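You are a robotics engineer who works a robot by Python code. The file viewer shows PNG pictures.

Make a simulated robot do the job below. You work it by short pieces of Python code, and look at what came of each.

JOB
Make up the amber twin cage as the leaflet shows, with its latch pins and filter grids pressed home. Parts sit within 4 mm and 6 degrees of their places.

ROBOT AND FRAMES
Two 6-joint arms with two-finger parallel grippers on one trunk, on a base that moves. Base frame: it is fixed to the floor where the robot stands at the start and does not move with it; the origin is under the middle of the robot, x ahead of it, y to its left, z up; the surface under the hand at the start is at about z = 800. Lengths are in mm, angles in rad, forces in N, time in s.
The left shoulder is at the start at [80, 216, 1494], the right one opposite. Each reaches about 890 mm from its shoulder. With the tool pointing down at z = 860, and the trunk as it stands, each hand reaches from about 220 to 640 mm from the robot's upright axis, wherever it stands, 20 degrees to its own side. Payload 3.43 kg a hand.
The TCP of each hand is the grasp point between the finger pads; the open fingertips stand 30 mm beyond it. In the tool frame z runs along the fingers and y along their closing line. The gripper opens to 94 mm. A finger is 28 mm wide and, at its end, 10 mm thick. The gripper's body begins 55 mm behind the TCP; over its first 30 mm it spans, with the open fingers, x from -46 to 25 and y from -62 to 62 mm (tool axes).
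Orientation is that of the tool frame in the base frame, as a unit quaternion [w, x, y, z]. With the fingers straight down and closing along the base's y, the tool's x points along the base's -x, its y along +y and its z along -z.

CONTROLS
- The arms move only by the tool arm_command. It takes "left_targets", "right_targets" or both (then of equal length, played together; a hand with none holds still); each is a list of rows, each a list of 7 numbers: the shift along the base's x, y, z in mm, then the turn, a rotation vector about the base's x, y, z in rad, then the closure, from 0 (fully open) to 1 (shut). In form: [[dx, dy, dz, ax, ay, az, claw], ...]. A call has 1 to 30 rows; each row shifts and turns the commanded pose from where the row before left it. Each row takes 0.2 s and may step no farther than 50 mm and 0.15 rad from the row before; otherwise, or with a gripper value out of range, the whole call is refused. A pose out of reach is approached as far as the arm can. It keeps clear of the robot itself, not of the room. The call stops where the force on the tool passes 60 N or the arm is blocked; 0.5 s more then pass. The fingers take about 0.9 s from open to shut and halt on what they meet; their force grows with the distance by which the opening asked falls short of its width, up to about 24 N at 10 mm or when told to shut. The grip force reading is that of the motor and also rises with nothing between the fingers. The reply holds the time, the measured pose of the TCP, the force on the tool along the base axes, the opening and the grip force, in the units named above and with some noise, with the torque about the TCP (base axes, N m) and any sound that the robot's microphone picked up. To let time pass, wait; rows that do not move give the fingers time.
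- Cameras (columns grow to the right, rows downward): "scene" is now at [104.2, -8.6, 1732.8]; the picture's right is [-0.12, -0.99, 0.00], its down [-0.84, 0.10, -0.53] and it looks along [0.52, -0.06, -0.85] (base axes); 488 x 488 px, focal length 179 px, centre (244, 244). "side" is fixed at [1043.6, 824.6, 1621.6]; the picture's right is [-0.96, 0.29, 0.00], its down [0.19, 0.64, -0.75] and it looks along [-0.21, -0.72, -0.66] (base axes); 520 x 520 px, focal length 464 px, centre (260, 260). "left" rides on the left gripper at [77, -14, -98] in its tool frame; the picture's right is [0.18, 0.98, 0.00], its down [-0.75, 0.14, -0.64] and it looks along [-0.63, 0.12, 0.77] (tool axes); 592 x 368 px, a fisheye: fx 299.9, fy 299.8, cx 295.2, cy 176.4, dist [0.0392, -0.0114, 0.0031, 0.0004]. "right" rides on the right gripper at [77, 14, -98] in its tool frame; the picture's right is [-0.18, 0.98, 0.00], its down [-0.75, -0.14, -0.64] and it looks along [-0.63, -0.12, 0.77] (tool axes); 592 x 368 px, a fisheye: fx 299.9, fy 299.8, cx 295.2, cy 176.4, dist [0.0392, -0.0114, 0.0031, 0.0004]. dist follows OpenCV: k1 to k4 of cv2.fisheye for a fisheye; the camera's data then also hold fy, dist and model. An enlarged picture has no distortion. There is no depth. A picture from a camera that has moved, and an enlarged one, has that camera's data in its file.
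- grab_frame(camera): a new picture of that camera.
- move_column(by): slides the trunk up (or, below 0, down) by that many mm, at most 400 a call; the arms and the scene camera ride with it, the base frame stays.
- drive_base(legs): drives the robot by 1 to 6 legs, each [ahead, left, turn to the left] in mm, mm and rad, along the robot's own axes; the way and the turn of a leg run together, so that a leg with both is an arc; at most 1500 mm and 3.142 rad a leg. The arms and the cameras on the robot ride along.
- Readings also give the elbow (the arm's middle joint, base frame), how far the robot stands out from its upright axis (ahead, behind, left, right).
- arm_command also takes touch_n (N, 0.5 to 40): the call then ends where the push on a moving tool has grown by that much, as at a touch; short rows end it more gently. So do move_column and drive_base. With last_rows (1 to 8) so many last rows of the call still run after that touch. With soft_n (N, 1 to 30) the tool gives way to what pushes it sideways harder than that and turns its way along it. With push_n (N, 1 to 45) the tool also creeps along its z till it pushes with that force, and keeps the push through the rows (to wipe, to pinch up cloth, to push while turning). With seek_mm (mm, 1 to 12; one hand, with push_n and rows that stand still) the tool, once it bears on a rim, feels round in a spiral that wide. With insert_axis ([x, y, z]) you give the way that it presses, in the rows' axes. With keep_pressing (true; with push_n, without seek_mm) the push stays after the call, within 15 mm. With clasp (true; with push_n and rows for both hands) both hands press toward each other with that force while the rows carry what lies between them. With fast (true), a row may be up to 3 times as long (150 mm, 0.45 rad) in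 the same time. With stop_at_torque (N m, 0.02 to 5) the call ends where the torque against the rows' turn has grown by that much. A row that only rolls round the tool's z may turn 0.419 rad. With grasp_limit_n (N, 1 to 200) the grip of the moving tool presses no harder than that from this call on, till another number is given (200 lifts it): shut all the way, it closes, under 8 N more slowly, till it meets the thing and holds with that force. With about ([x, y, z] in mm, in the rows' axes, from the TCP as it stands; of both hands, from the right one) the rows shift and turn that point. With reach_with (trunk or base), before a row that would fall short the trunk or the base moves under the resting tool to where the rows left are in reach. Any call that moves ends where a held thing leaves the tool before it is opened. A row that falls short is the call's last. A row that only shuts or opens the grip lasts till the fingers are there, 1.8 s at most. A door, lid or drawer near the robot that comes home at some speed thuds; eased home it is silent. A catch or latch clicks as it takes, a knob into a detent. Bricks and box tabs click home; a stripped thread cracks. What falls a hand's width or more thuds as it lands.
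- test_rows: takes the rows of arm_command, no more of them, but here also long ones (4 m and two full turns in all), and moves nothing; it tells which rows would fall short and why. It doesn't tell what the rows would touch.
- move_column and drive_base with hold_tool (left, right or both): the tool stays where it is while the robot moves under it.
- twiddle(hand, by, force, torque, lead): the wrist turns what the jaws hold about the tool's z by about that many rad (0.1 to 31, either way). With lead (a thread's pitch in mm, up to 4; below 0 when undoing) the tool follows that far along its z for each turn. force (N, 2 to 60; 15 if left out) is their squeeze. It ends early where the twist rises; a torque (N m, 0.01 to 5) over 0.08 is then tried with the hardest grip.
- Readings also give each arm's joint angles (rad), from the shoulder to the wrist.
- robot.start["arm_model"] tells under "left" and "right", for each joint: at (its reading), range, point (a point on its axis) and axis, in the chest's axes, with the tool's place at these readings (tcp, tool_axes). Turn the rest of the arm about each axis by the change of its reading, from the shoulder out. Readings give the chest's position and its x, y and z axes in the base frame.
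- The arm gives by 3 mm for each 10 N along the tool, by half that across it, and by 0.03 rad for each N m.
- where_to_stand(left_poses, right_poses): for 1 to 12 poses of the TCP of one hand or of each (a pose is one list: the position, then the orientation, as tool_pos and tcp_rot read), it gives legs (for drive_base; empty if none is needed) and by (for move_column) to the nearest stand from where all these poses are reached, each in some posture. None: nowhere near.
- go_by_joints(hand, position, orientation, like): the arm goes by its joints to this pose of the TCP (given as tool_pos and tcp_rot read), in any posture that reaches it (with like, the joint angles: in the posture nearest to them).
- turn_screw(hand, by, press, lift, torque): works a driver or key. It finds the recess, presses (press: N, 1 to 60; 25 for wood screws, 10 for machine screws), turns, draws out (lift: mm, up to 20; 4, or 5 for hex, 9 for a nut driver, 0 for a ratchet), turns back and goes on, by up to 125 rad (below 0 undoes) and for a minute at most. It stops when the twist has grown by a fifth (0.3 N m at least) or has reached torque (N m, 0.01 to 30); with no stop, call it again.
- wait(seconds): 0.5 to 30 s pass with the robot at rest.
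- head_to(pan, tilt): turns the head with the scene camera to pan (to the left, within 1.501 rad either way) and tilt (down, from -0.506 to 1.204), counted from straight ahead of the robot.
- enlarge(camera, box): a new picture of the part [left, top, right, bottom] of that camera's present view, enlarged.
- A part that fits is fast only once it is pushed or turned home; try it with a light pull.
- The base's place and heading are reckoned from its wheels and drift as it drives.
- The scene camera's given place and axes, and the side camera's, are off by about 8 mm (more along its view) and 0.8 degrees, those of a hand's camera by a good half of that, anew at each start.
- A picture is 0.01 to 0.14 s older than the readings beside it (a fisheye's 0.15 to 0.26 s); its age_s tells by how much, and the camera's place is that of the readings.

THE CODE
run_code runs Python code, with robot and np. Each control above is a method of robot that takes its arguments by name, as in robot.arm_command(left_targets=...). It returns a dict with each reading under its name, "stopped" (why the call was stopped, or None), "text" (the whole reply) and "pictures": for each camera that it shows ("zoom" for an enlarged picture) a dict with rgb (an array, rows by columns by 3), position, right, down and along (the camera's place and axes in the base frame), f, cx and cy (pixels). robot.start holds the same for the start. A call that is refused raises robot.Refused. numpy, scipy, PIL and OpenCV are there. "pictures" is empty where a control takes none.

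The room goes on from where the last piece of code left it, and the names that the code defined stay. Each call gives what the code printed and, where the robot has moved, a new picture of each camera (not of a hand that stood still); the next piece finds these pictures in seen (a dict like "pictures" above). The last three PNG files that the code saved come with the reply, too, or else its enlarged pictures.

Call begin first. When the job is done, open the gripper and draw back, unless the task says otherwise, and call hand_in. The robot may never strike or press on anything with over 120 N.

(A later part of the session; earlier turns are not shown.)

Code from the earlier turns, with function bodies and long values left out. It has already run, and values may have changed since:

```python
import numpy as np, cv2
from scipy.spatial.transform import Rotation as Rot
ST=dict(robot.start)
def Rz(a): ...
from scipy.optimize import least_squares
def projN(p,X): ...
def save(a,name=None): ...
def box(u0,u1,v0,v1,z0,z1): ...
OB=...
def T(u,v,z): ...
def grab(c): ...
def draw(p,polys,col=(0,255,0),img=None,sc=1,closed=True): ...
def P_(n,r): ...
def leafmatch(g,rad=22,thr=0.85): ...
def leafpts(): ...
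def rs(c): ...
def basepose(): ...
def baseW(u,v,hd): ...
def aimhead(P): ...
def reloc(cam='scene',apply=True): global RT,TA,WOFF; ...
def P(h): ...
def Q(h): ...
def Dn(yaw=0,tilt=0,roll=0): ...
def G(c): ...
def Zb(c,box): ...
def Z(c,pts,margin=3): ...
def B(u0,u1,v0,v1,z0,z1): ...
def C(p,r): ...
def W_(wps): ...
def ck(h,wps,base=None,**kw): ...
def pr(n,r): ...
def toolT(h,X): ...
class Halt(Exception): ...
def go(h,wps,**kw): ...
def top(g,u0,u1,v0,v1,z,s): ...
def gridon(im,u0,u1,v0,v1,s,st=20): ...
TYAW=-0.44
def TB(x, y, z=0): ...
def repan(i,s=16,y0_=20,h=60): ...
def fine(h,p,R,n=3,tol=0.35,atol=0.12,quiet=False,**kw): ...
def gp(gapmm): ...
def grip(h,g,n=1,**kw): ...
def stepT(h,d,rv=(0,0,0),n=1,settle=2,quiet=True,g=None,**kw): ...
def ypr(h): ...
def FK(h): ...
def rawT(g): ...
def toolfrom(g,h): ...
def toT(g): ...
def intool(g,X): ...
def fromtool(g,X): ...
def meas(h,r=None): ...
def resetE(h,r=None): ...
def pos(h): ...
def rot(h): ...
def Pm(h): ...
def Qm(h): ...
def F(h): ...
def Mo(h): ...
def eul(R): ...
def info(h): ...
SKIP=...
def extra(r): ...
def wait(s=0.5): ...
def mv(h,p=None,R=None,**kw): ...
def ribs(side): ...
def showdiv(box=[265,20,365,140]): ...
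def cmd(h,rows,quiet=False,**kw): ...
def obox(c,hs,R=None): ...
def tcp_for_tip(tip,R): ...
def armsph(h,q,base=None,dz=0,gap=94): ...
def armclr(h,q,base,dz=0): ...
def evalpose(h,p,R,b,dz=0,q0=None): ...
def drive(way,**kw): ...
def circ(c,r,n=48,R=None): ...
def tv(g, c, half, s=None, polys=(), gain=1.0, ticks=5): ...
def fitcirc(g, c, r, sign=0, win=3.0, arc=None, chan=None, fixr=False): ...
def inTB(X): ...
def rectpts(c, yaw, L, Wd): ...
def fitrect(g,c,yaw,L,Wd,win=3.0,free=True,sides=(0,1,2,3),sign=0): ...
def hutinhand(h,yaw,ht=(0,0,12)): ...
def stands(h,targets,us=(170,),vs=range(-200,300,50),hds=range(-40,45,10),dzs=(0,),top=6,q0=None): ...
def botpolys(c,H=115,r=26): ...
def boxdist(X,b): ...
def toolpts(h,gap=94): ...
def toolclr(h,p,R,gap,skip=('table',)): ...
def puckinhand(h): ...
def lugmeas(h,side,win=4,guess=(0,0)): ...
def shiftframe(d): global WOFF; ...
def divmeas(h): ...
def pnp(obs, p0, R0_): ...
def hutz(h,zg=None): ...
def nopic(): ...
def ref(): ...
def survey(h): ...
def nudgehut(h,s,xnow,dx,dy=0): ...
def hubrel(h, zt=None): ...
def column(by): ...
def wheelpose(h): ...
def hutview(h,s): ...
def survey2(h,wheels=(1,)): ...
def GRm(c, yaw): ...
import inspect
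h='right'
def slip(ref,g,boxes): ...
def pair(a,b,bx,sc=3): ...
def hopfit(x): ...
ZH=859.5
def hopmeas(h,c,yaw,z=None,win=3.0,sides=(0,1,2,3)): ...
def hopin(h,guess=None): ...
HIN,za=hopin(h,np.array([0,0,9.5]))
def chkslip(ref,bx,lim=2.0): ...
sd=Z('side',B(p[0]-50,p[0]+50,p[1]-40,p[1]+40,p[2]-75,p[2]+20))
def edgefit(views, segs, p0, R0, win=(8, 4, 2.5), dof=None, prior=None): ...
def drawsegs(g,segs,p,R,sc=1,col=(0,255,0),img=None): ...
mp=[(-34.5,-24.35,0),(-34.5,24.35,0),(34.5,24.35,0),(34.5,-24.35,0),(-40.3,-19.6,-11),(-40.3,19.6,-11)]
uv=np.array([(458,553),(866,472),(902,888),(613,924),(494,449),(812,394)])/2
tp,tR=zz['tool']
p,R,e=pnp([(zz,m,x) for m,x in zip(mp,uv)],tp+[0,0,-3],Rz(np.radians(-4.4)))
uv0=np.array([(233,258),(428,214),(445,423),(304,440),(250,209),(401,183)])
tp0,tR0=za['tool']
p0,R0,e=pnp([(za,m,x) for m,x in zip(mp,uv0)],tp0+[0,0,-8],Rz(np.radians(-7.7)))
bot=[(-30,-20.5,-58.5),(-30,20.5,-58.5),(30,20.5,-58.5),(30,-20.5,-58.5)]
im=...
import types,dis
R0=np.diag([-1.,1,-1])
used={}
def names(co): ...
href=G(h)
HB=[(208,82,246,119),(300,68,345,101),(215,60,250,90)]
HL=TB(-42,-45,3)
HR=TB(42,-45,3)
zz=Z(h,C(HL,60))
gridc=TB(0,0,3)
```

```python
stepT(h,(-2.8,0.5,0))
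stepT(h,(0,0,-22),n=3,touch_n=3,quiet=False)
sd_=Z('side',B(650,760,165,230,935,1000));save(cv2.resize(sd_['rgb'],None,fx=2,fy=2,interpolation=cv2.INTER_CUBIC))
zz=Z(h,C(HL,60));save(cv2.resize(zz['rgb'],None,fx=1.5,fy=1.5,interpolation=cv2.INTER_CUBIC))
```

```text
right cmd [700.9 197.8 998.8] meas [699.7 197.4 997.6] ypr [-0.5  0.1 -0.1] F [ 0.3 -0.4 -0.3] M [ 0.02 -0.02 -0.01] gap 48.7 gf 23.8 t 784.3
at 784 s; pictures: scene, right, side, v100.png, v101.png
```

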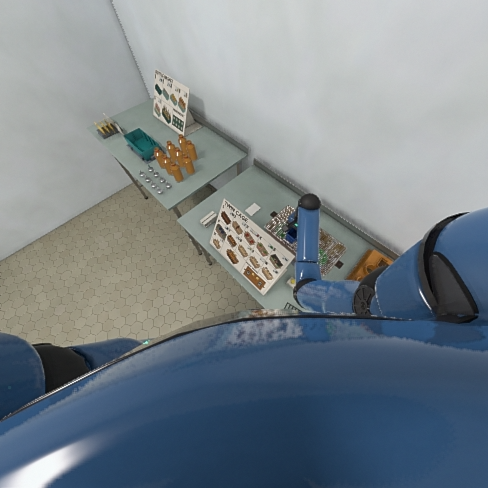

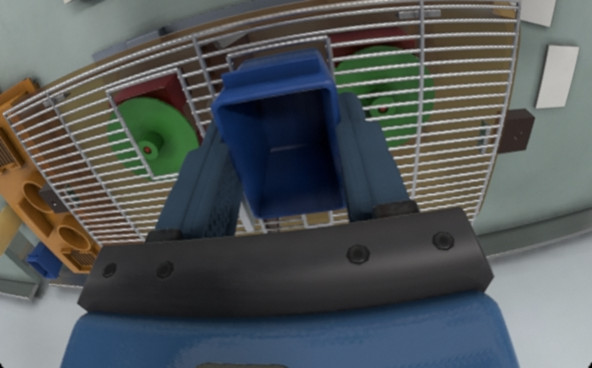

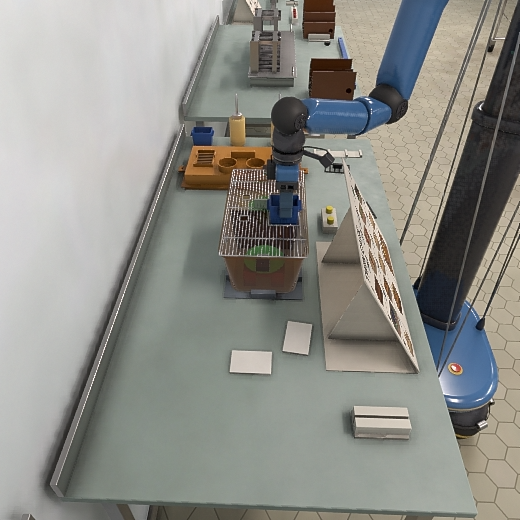

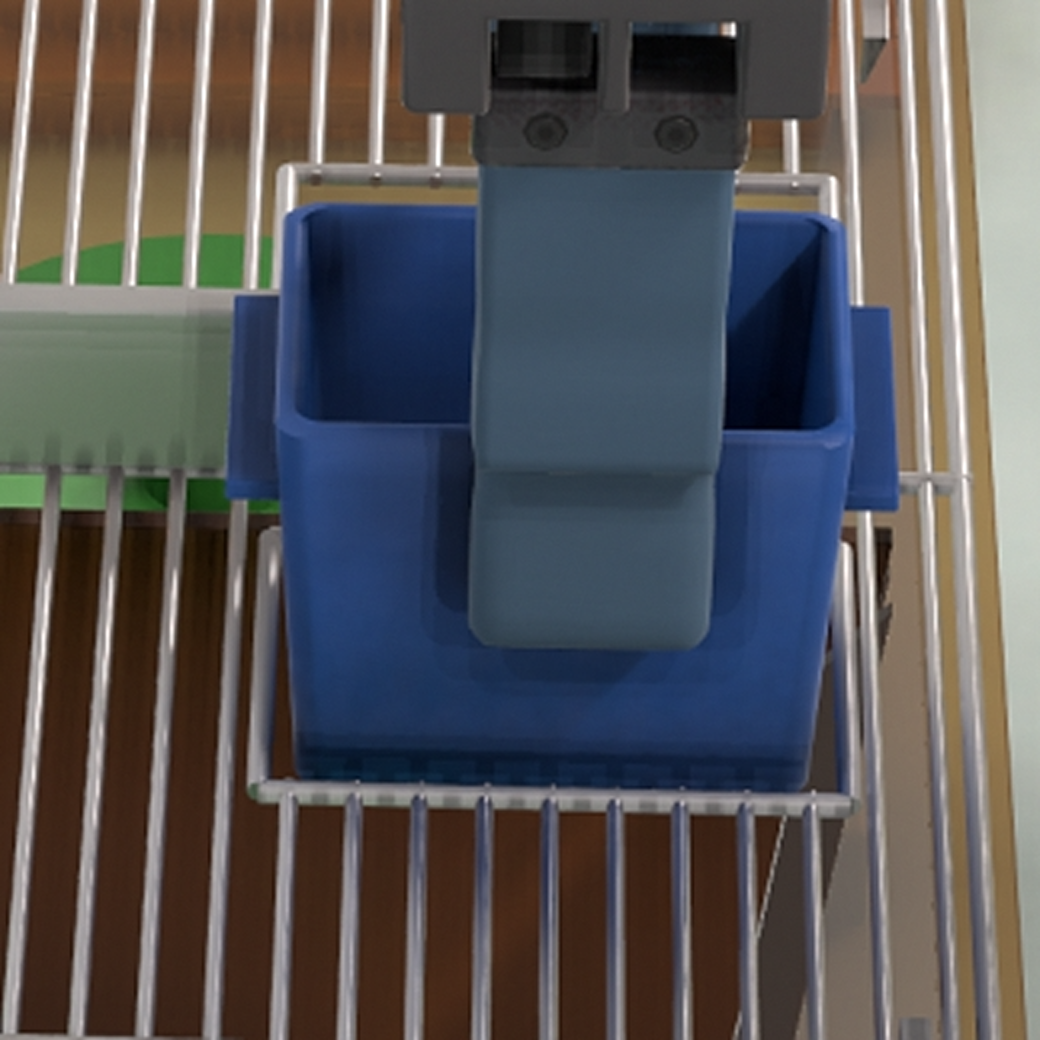

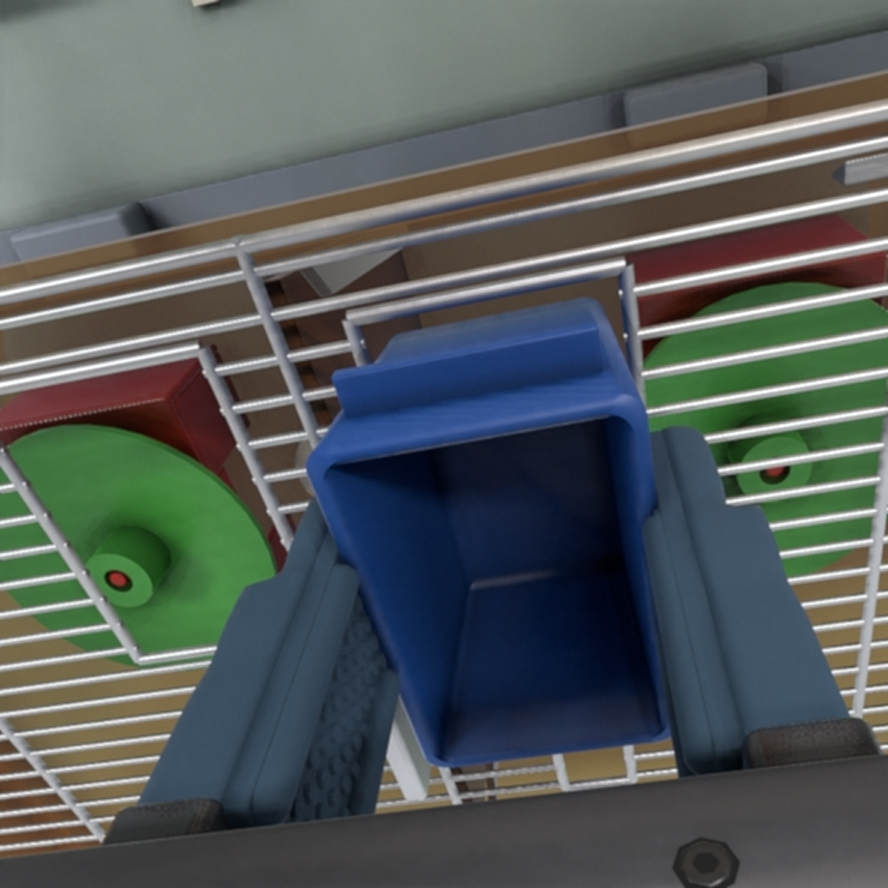

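```python
r=stepT(h,(0,0,-18),n=4,touch_n=3,quiet=False)
if not r['stopped']: r=stepT(h,(0,0,-(Pm(h)[2]-973.5)),n=3,touch_n=3,quiet=False)
sd_=Z('side',B(650,760,165,230,935,1000));a=sd_['rgb']
if not r['stopped']:
    grip(h,gp(52),2);wait(0.5)
    sd_=Z('side',B(650,760,165,230,935,1000));save(np.hstack([a,sd_['rgb']]))
else: save(a)
```

```text
right cmd [700.6 197.5 980.8] meas [699.8 196.6 980.7] ypr [-0.4  0.2 -0.1] F [ 0.3 -0.1  0.1] M [-0.   -0.02 -0.01] gap 48.7 gf 23.5 t 785.7
right cmd [700.7 197.6 973.5] meas [700.9 197.9 973.3] ypr [-0.3  0.2 -0.1] F [ 0.1 -0.7 -1.1] M [ 0.03 -0.    0.01] gap 48.7 gf 23.8 t 786.9
right cmd [700.7 197.6 973.5] meas [699.8 196.9 972.5] ypr [-0.4  0.2 -0.2] F [-0.4  0.7  0.9] M [-0.02  0.02  0.  ] gap 51.9 gf 0.0 t 787.7
at 788 s; pictures: scene, right, side, v102.png
```

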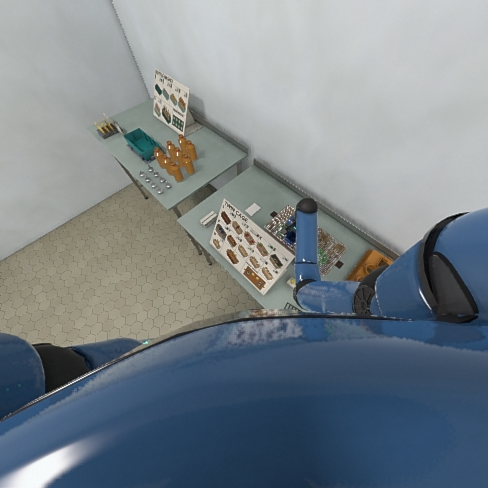

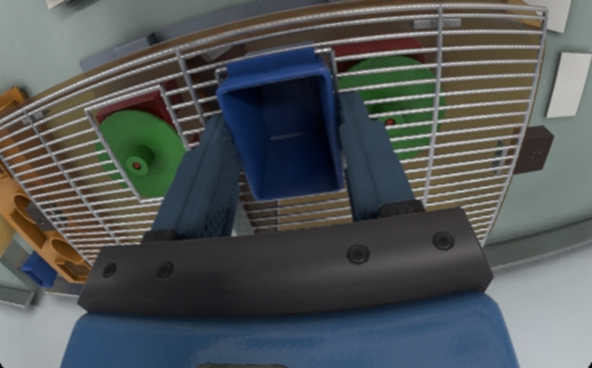

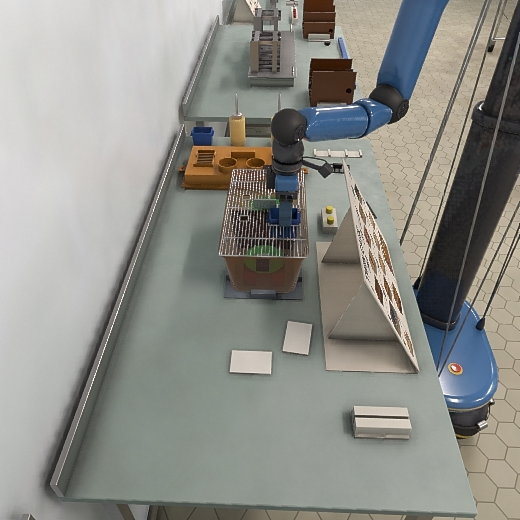

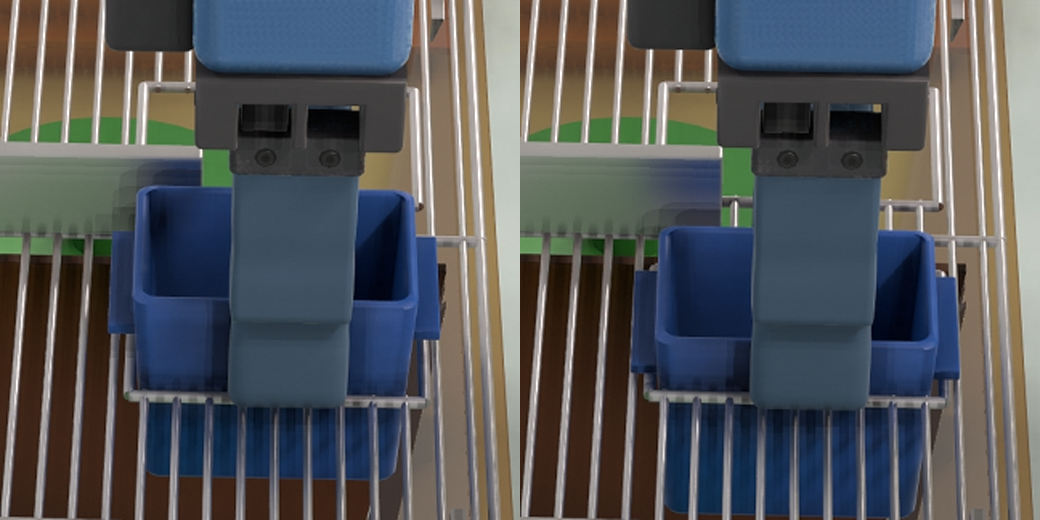

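```python
grip(h,gp(58),2)
stepT(h,(0,0,40),n=3,quiet=False)
c,yw,d,dy,zz=hopmeas(h,TB(-42,-45,16),TYAW)
print(inTB(c))
save(draw(zz,GRm(gridc,180+TYAW),sc=1.5))
OB['hopL']=box(HL[0]-41,HL[0]+41,HL[1]-25,HL[1]+25,895,957)
for k in('blue2','bot1','neck1','noz1','bot2','lid','lidtop','lidfl','lip'): print(k,OB[k])
_=stands(h,[((984,-419,868),Dn(0)),((984,-419,930),Dn(0))],vs=range(-500,-100,50),hds=range(-10,70,10),dzs=(-60,-110,-160),top=10)
```

```text
right cmd [700.7 197.6 973.5] meas [699.9 197.1 972.3] ypr [-0.4  0.2 -0.2] F [-0.3  0.   0. ] M [0.02 0.02 0.  ] gap 57.5 gf 0.0 t 789.2
right cmd [ 700.8  197.4 1013.4] meas [ 701.2  196.9 1012.9] ypr [-0.4  0.2 -0. ] F [-0.3  0.  -0.4] M [-0.01 -0.    0.01] gap 57.5 gf 0.0 t 790.3
hopper [705.1 195.3 954.7] yaw -0.42 L 68.4 W 47.3 q 0.95 | -TCP [  3.8  -2.1 -58.2] dyaw 0.03
[-39.695 -43.469  16.   ]
blue2 (array([ 980. , -420. ,  833.5]), array([35. , 35. , 33.5]), array([[1., 0., 0.],
       [0., 1., 0.],
       [0., 0., 1.]]))
bot1 ('c', array([ 861.3, -442.7]), 26, 800, 902)
neck1 ('c', array([ 861.3, -442.7]), 16.5, 900, 920)
noz1 ('c', array([ 861.3, -442.7]), 4, 900, 990)
bot2 ('c', array([ 713.6, -445.7]), 26, 800, 902)
lid (array([ 827.5, -240. ,  824. ]), array([177.5,  94. ,  24. ]), array([[1., 0., 0.],
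       [0., 1., 0.],
       [0., 0., 1.]]))
lidtop (array([ 827.5, -211.5,  835. ]), array([162.5,  56.5,  35. ]), array([[1., 0., 0.],
       [0., 1., 0.],
       [0., 0., 1.]]))
lidfl (array([ 828., -240.,  809.]), array([190., 107.,   9.]), array([[1., 0., 0.],
       [0., 1., 0.],
       [0., 0., 1.]]))
lip (array([1067.5,  153. ,  822.5]), array([ 17.5, 658. ,  22.5]), array([[1., 0., 0.],
       [0., 1., 0.],
       [0., 0., 1.]]))
(59, 170, -500, 60, -110, ['0.44/59', '0.39/59'])
(59, 170, -400, 50, -110, ['0.42/59', '0.40/59'])
(59, 170, -300, 50, -110, ['0.45/59', '0.39/59'])
(59, 170, -250, 60, -110, ['0.39/59', '0.40/59'])
(58, 170, -350, 50, -110, ['0.48/59', '0.39/59'])
(55, 170, -300, 60, -110, ['0.55/59', '0.37/59'])
(54, 170, -450, 60, -110, ['0.57/59', '0.36/59'])
(52, 170, -400, 60, -110, ['0.58/58', '0.35/59'])
(52, 170, -350, 60, -110, ['0.59/59', '0.35/59'])
(50, 170, -200, 40, -160, ['0.44/59', '0.33/59'])
at 790 s; pictures: scene, right, side, v103.png
```

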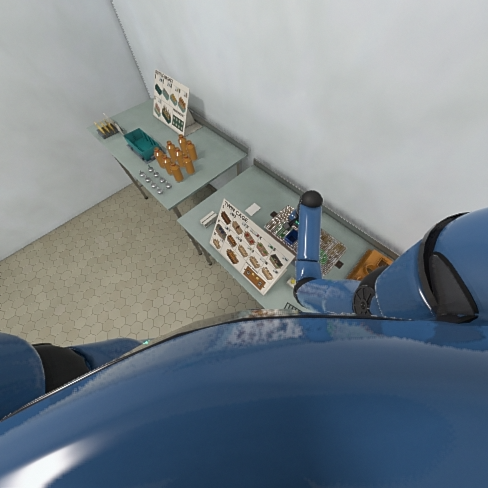

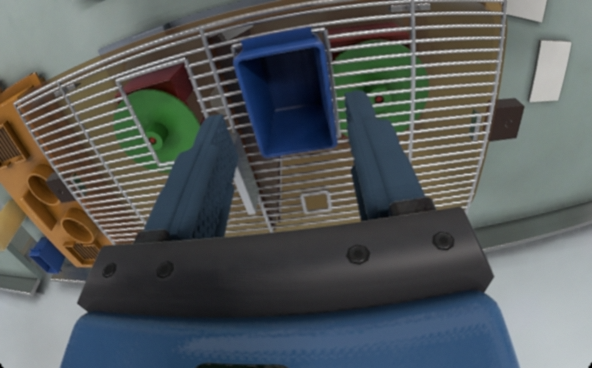

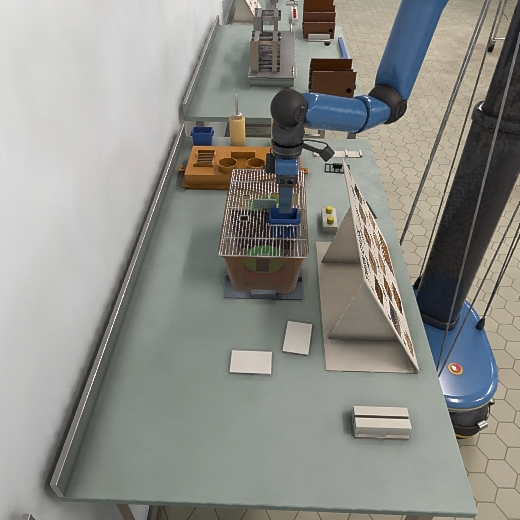

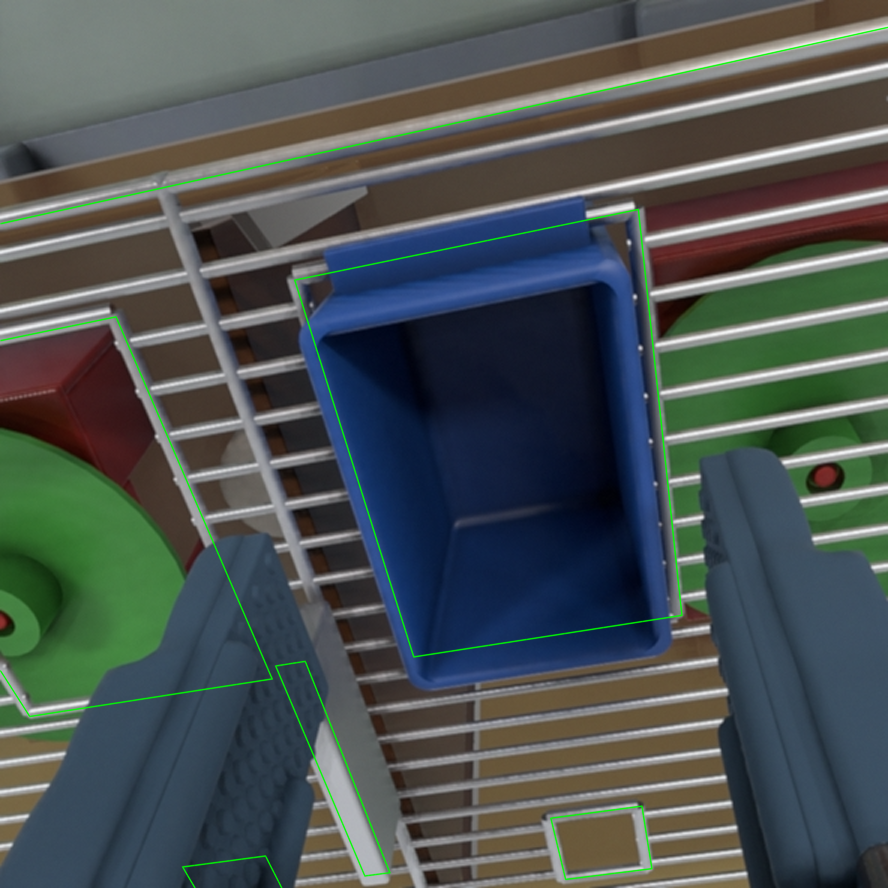

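```python
stepT(h,(3.3,0.7,0))
stepT(h,(0,0,-38),n=5,touch_n=3,quiet=False)
c,yw,d,dy,zz=hopmeas(h,c,yw);print(inTB(c))
save(draw(zz,GRm(gridc,180+TYAW),sc=1.5))
```

```text
right cmd [703.9 198.3 975.2] meas [703.3 198.8 975.5] ypr [-0.4  0.2 -0.2] F [ 0.4  0.2 -1.1] M [ 0.02  0.01 -0.02] gap 57.5 gf 0.0 t 793.1
hopper [705.3 197.3 954.7] yaw -0.33 L 68.4 W 50.3 q 0.97 | -TCP [  2.3  -1.6 -20.6] dyaw 0.05
[-41.643 -43.328  16.   ]
at 793 s; pictures: scene, right, side, v104.png
```

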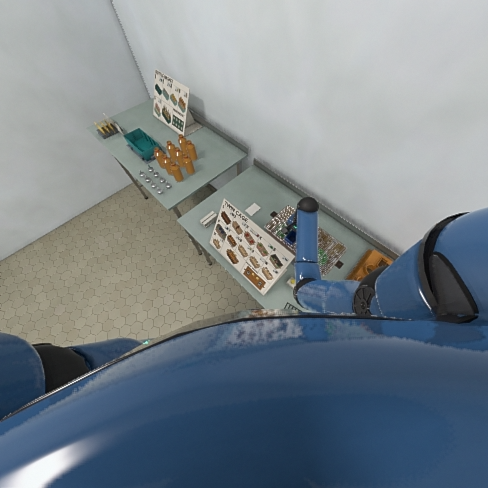

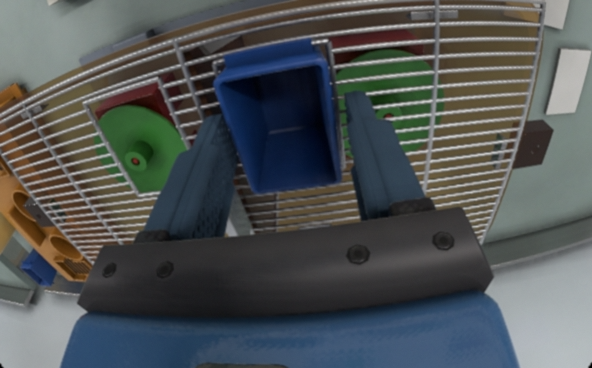

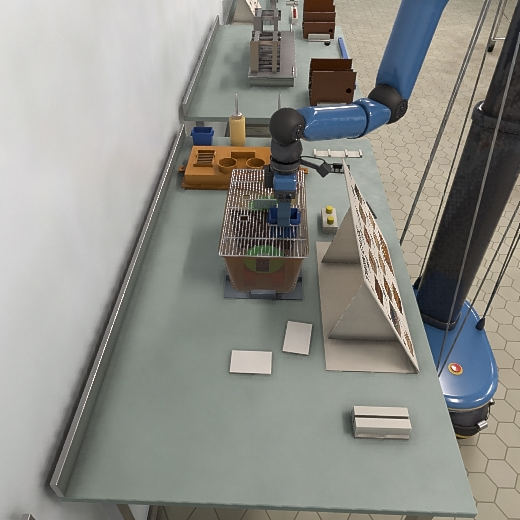

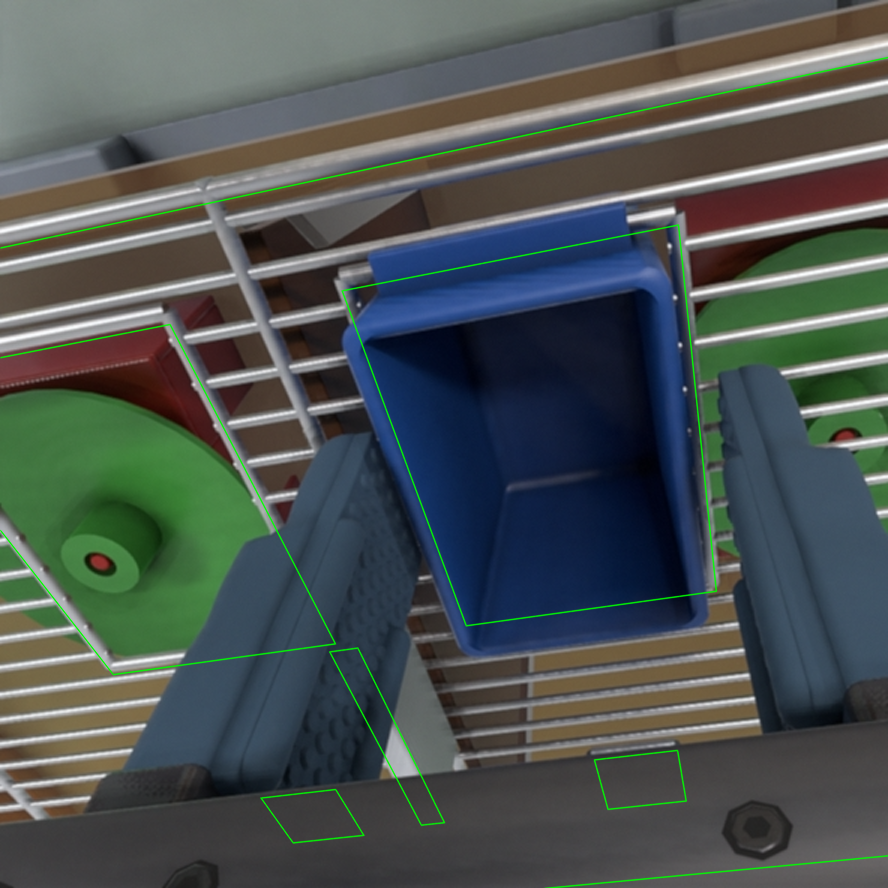

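```python
SB=B(650,760,165,230,935,1000)
a=Z('side',SB)['rgb']
stepT(h,(1.0,-0.8,0))
grip(h,gp(46),3)
b_=Z('side',SB)['rgb']
stepT(h,(-2.0,0,0),n=2,quiet=False)
c_=Z('side',SB)['rgb']
save(np.hstack([a,b_,c_]))
zz=Z(h,C(c,48));save(draw(zz,GRm(gridc,180+TYAW),sc=1.5))
```

```text
right cmd [704.9 197.5 975.2] meas [704.3 197.7 974.7] ypr [-0.5  0.2 -0.1] F [-0.2 -0.6  0.4] M [0.03 0.02 0.  ] gap 49.2 gf 8.6 t 794.8
right cmd [702.9 197.5 975.2] meas [703.1 197.7 975.7] ypr [-0.4  0.2 -0.1] F [ 0.8 -0.1 -0.3] M [-0.01 -0.04 -0.01] gap 49.2 gf 8.5 t 795.7
at 796 s; pictures: scene, right, side, v105.png, v106.png
```

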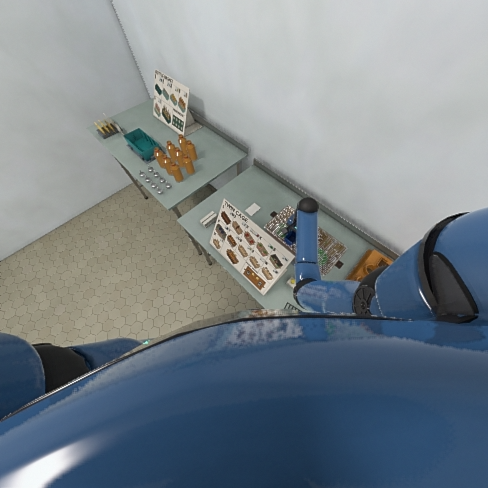

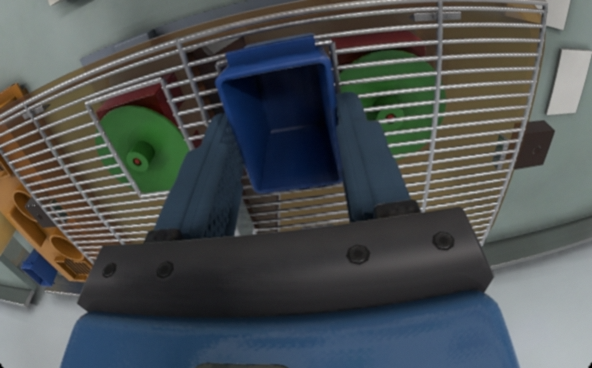

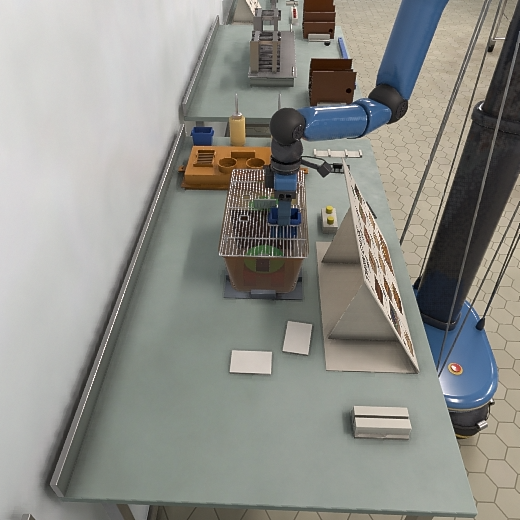

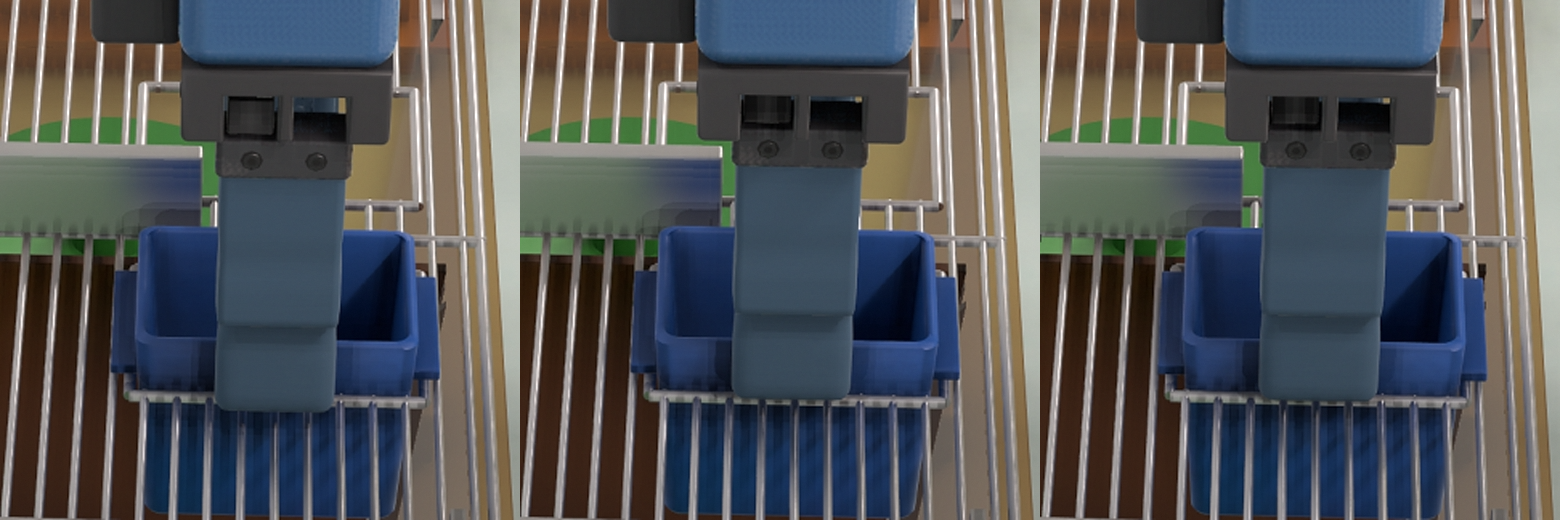

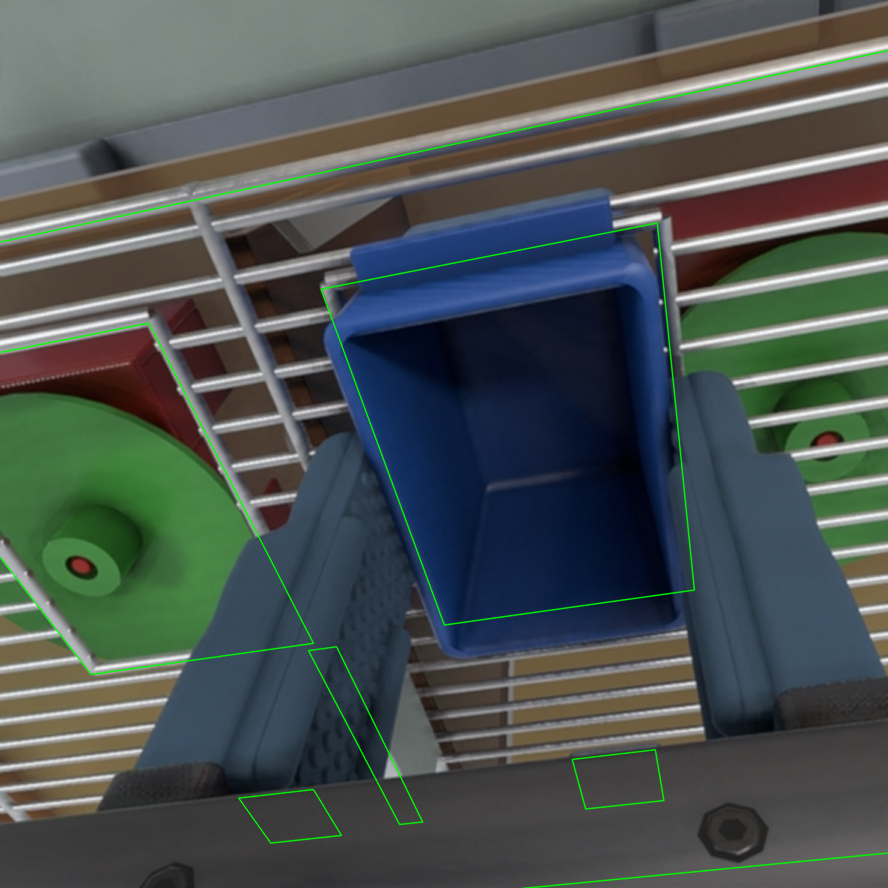

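```python
stepT(h,(1.1,0.9,0),n=2,quiet=False)
grip(h,gp(58),2)
stepT(h,(0,0,42),n=3,quiet=False)
c_=Z('side',SB)['rgb']
zz=Z(h,C(c,48));
save(np.hstack([cv2.resize(c_,(700,700),interpolation=cv2.INTER_CUBIC),tv(zz,TB(-42,-45,3),50,s=7)]))
```

```text
right cmd [704.  198.4 975.2] meas [704.1 197.7 974.5] ypr [-0.4  0.2 -0.2] F [-0.1  0.1  1.5] M [0.02 0.05 0.  ] gap 49.2 gf 8.1 t 796.6
right cmd [704.  198.4 975.2] meas [704.2 197.8 974.3] ypr [-0.4  0.2 -0.2] F [0.5 0.1 0.1] M [-0.   -0.03  0.03] gap 58.4 gf 0.0 t 797.6
right cmd [ 703.9  197.8 1017.2] meas [ 703.7  196.2 1017.3] ypr [-0.4  0.3 -0.2] F [ 0.4 -0.4 -0.4] M [ 0.02 -0.    0.  ] gap 58.4 gf 0.0 t 798.8
at 799 s; pictures: scene, right, side, v107.png
```

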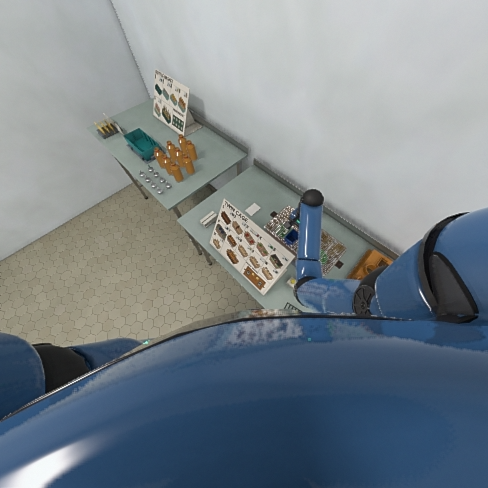

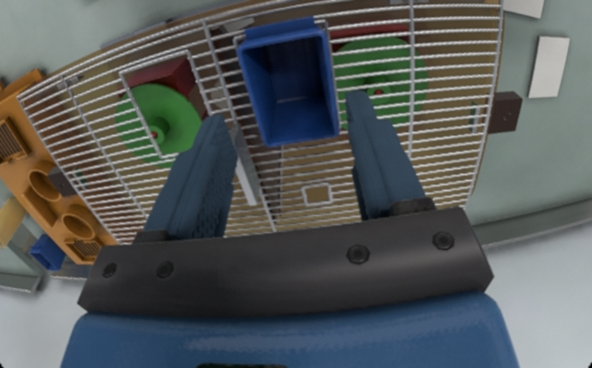

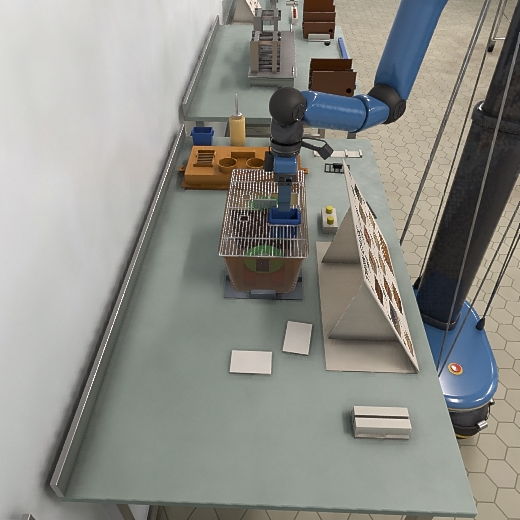

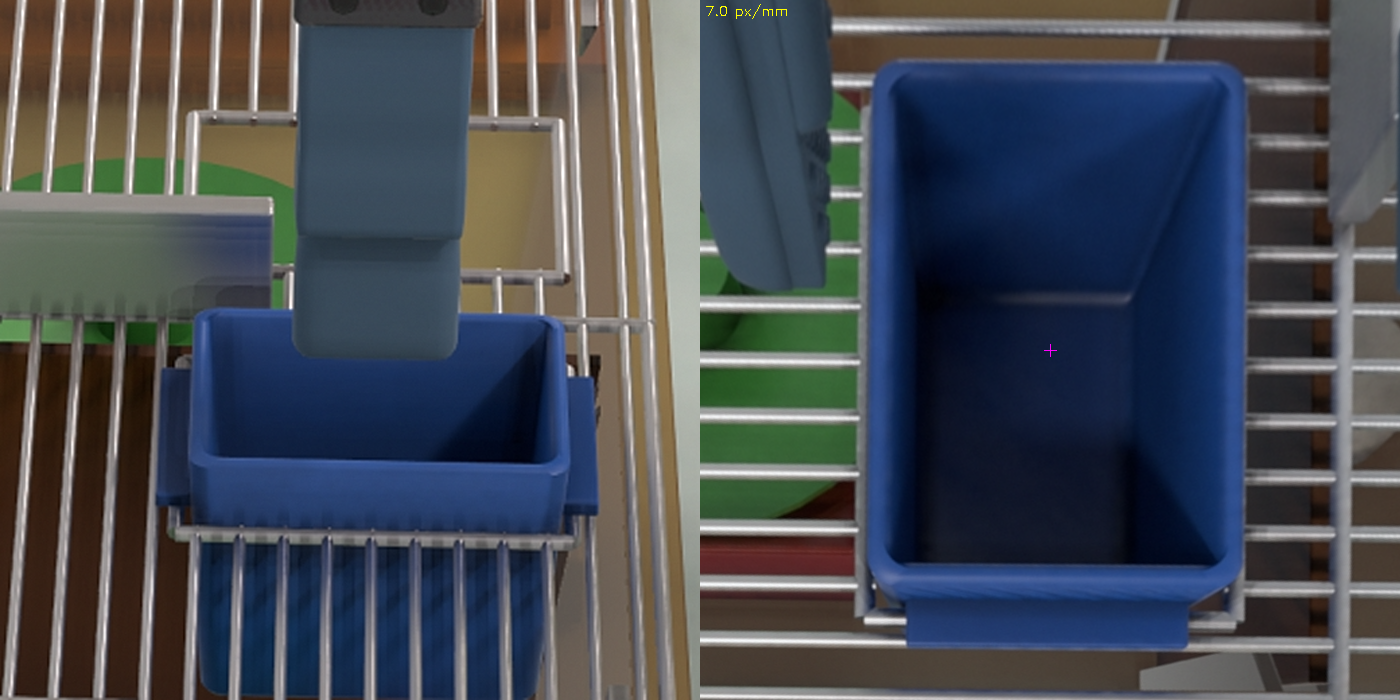

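```python
go(h,[((760,150,1040),Dn(0))],gap=58,verbose=False,quiet=True)
drive([(166,-290,55)])
try:
    aimhead(T(490,330,930));reloc()
except Exception as e: print('reloc',e)
print(P(h))
print(ck(h,[((900,-250,1050),Dn(0)),((975,-340,1050),Dn(0)),((980,-415,1045),Dn(0))],gap=70))
```

```text
legs [[0.0, 0.0, -0.04], [-235.59, -165.19, 0.0]] clear (46, 'gridh', 'finger', 'right')
stopped: stopped in leg 2: the robot was blocked (the scanner: something stands in the base's way); the commanded pose is now the measured one base [ 170.6 -233.8   54.5]
Traceback (most recent call last):
  File "code156", line 2, in <module>
    drive([(166,-290,55)])
    ~~~~~^^^^^^^^^^^^^^^^^
  File "code55", line 6, in drive
    if not ok: raise Halt('drive')
               ^^^^^^^^^^^^^^^^^^^
Halt: drive
at 807 s; pictures: scene, right, left, side
```

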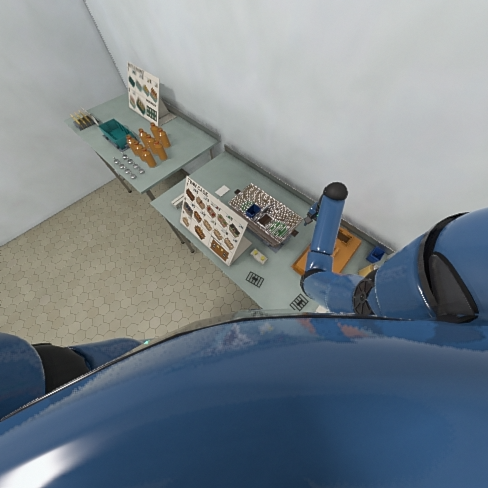

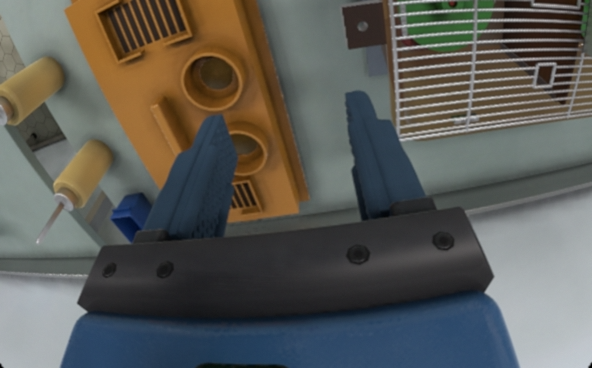

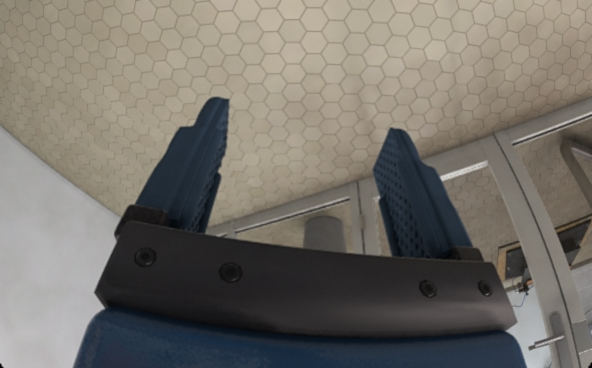

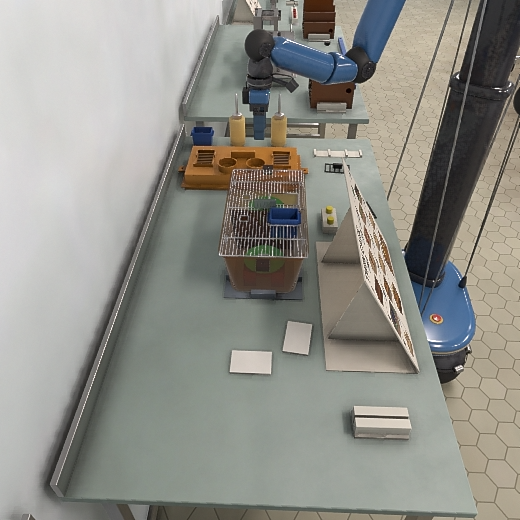

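```python
print({k:v for k,v in ST.items() if 'stand' in k or 'sound' in k})
aimhead(T(490,330,930));reloc()
b=basepose()
for dz in(-110,-140,-170):
    for p,R in[((984,-419,868),Dn(0)),((984,-419,930),Dn(0))]:
        q,e,m,c=evalpose(h,p,R,b,dz)
        print(dz,p,'err %.1f mar %.2f clr %.0f'%(e,m,c),q.round(2))
print(ck(h,[((900,-250,1050),Dn(0)),((960,-340,1050),Dn(0)),((975,-415,1050),Dn(0))],gap=70))
```

```text
{'stands out': [506.0, 376.0, 547.0, 468.0]}
  | stops so far: 1
reloc n 119 shift [ 2.1 -0.9] deg -0.08 res 0.05
base [ 169.2 -233.3   54.6]
-110 (984, -419, 868) err 0.3 mar 0.18 clr 444 [ 1.16  0.99  0.    0.22 -0.   -1.2  -0.21]
-110 (984, -419, 930) err 0.0 mar 0.42 clr 424 [ 1.16  0.81  0.    0.77 -0.   -1.58 -0.21]
-140 (984, -419, 868) err 0.0 mar 0.56 clr 417 [ 1.16  0.84  0.    0.61 -0.   -1.45 -0.21]
-140 (984, -419, 930) err 0.0 mar 0.32 clr 413 [ 1.16  0.8   0.    0.88 -0.   -1.68 -0.21]
-170 (984, -419, 868) err 0.0 mar 0.43 clr 406 [ 1.16  0.81  0.    0.76 -0.   -1.58 -0.21]
-170 (984, -419, 930) err 0.0 mar 0.23 clr 405 [ 1.16  0.81  0.    0.97 -0.   -1.77 -0.21]
[ 900. -250. 1050.] err 0.0 mar 0.04 [ 0.88  0.47  0.    1.41 -0.   -1.88  0.08] clr (79, 'lugR', 'finger')
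[ 960. -340. 1050.] err 0.0 mar 0.16 [ 1.04  0.66  0.    1.08 -0.   -1.74 -0.09] clr (79, 'wall', 'body')
[ 975. -415. 1050.] err 0.0 mar 0.29 [ 1.17  0.77  0.    0.89 -0.   -1.65 -0.21] clr (64, 'wall', 'body')
True
at 809 s; pictures: scene, side, 1684_zoom.png
```

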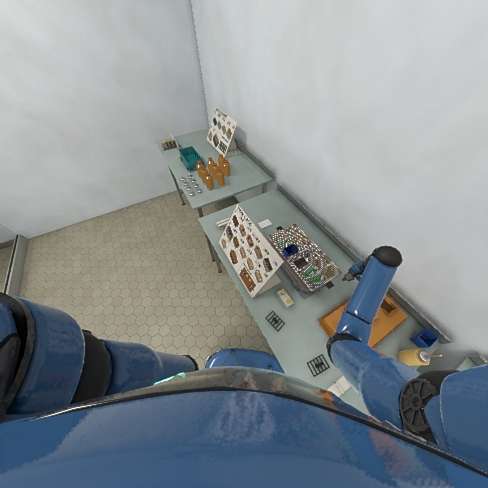

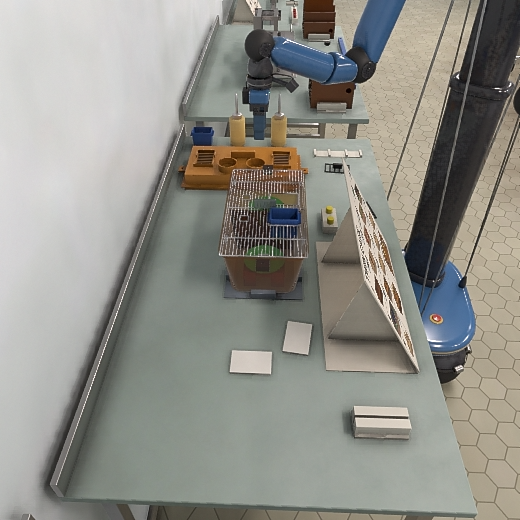

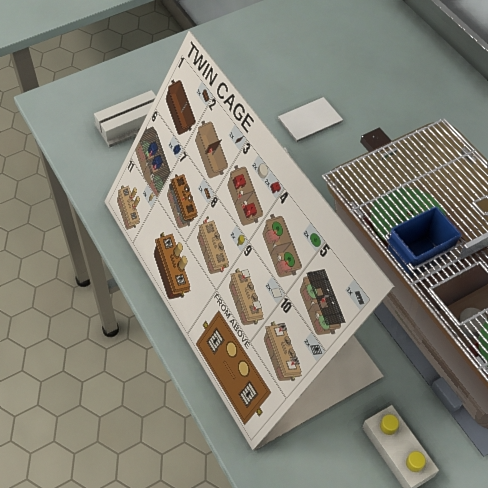

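```python
LIDV=[]
grip(h,gp(80))
for p in[(860,-170,1040),(900,-250,1045),(960,-330,1050)]:
    go(h,[(p,Dn(0))],gap=80,verbose=False,quiet=True)
    LIDV.append(G(h))
go(h,[((975,-415,1055),Dn(0))],gap=80,verbose=False,quiet=True)
OB.pop('blue2',None)
print(ck(h,[((975,-415,915),Dn(0)),((984,-419,868),Dn(0))],dz=-140,gap=70))
column(-110)
zz=Z(h,B(940,1030,-455,-385,801,866));save(draw(zz,[rectpts((984,-419,ZH),0,69,48.7)]))
```

```text
| stops so far: 1
right cmd [ 769.1 -101.7 1042.1] meas [ 769.2 -101.5 1041.8] ypr [-2.1  0.1 -0.1] F [-0.7  0.1  0.4] M [-0.02  0.02 -0.01] gap 80.4 gf 0.1 t 810.1
  | stops so far: 1
  | stops so far: 1
  | stops so far: 1
  | stops so far: 1
[ 975. -415.  915.] err 0.0 mar 0.34 [ 1.17  0.77  0.    0.9   0.   -1.67 -0.21] clr (36, 'noz1', 'cam')
[ 984. -419.  868.] err 0.0 mar 0.44 [ 1.17  0.85  0.    0.59  0.   -1.44 -0.21] clr (25, 'noz1', 'cam')
True
  | stops so far: 1
chest z 1392.3 [-723.0, 117.0]
at 817 s; pictures: scene, right, left, side, v108.png
```

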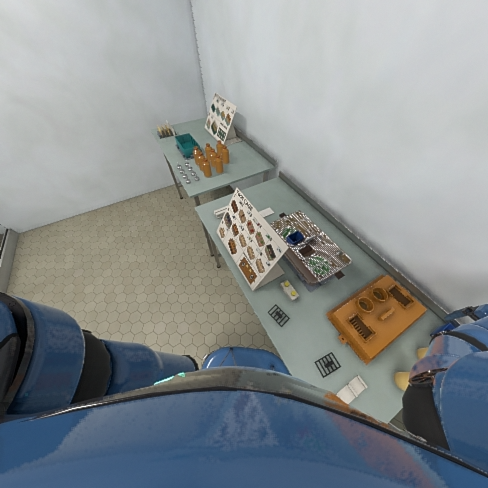

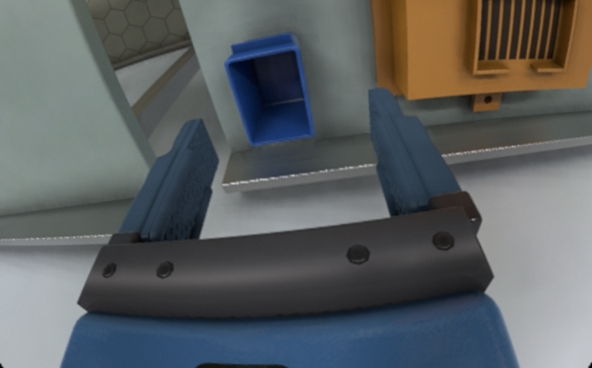

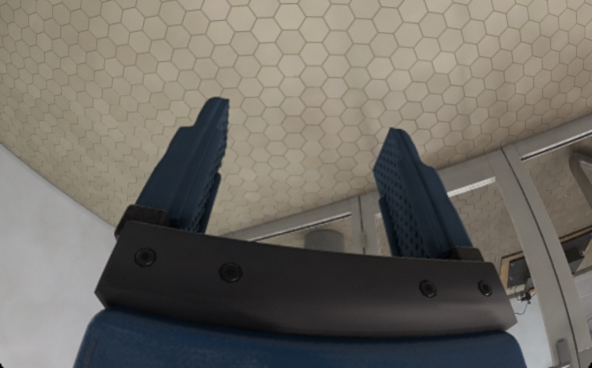

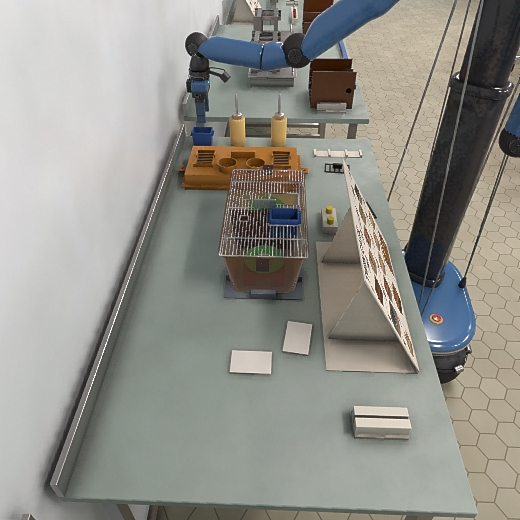

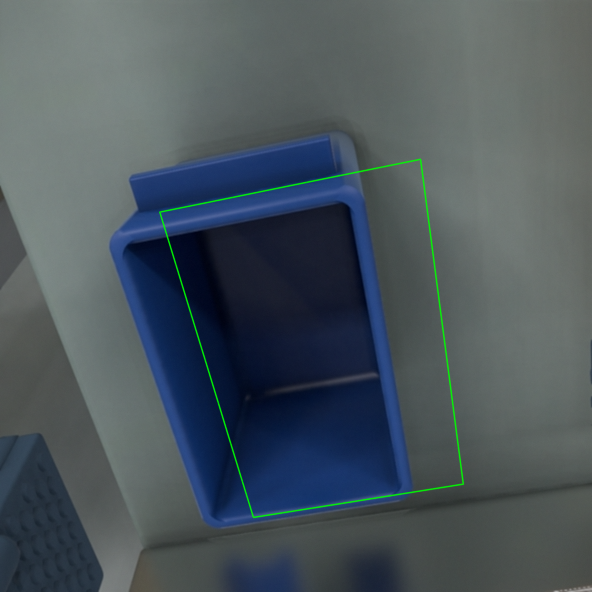

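```python
SKIP=SKIP+('stops so far',)
c,yw,d,dy,zz=hopmeas(h,(985.5,-429.8,ZH),1.0,win=3)
column(-30)
grip(h,gp(68))
go(h,[((c[0],c[1],915),Dn(yw))],gap=68,verbose=True,mind=12)
c,yw,d,dy,zz=hopmeas(h,c,yw,win=2)
print(ck(h,[((c[0],c[1],870),Dn(yw))],gap=68))
s_=Z('side',B(830,1030,-460,-400,850,1080));save(s_['rgb'])
```

```text
hopper [ 986.3 -430.3  859.5] yaw -0.18 L 67.8 W 49.1 q 1.00 | -TCP [ 10.9 -14.2 -84.7] dyaw -0.14
chest z 1361.8 [-693.0, 147.0]
right cmd [ 975.  -416.1  914.4] meas [ 975.1 -416.2  914.1] ypr [ 0.1  0.1 -0.1] F [0.5 0.4 0.1] M [-0.03 -0.01 -0.01] gap 68.2 gf 0.0 t 819.0
[ 986. -430.  915.] err 0.0 mar 0.40 [ 1.19  0.83  0.    0.77 -0.   -1.61 -0.23] clr (33, 'noz1', 'cam')
right cmd [ 985.8 -429.5  914.3] meas [ 985.3 -428.6  913.7] ypr [-0.  -0.1  0.4] F [-0.4 -0.1 -0.8] M [0.02 0.03 0.01] gap 68.2 gf 0.1 t 819.9
hopper [ 986.1 -430.1  859.5] yaw 0.00 L 67.7 W 49.3 q 1.00 | -TCP [  0.7  -1.5 -54.2] dyaw -0.02
[ 986. -430.  870.] err 0.0 mar 0.49 [ 1.19  0.89  0.    0.53  0.   -1.41 -0.23] clr (19, 'noz1', 'cam')
True
at 820 s; pictures: scene, right, left, side, v109.png
```

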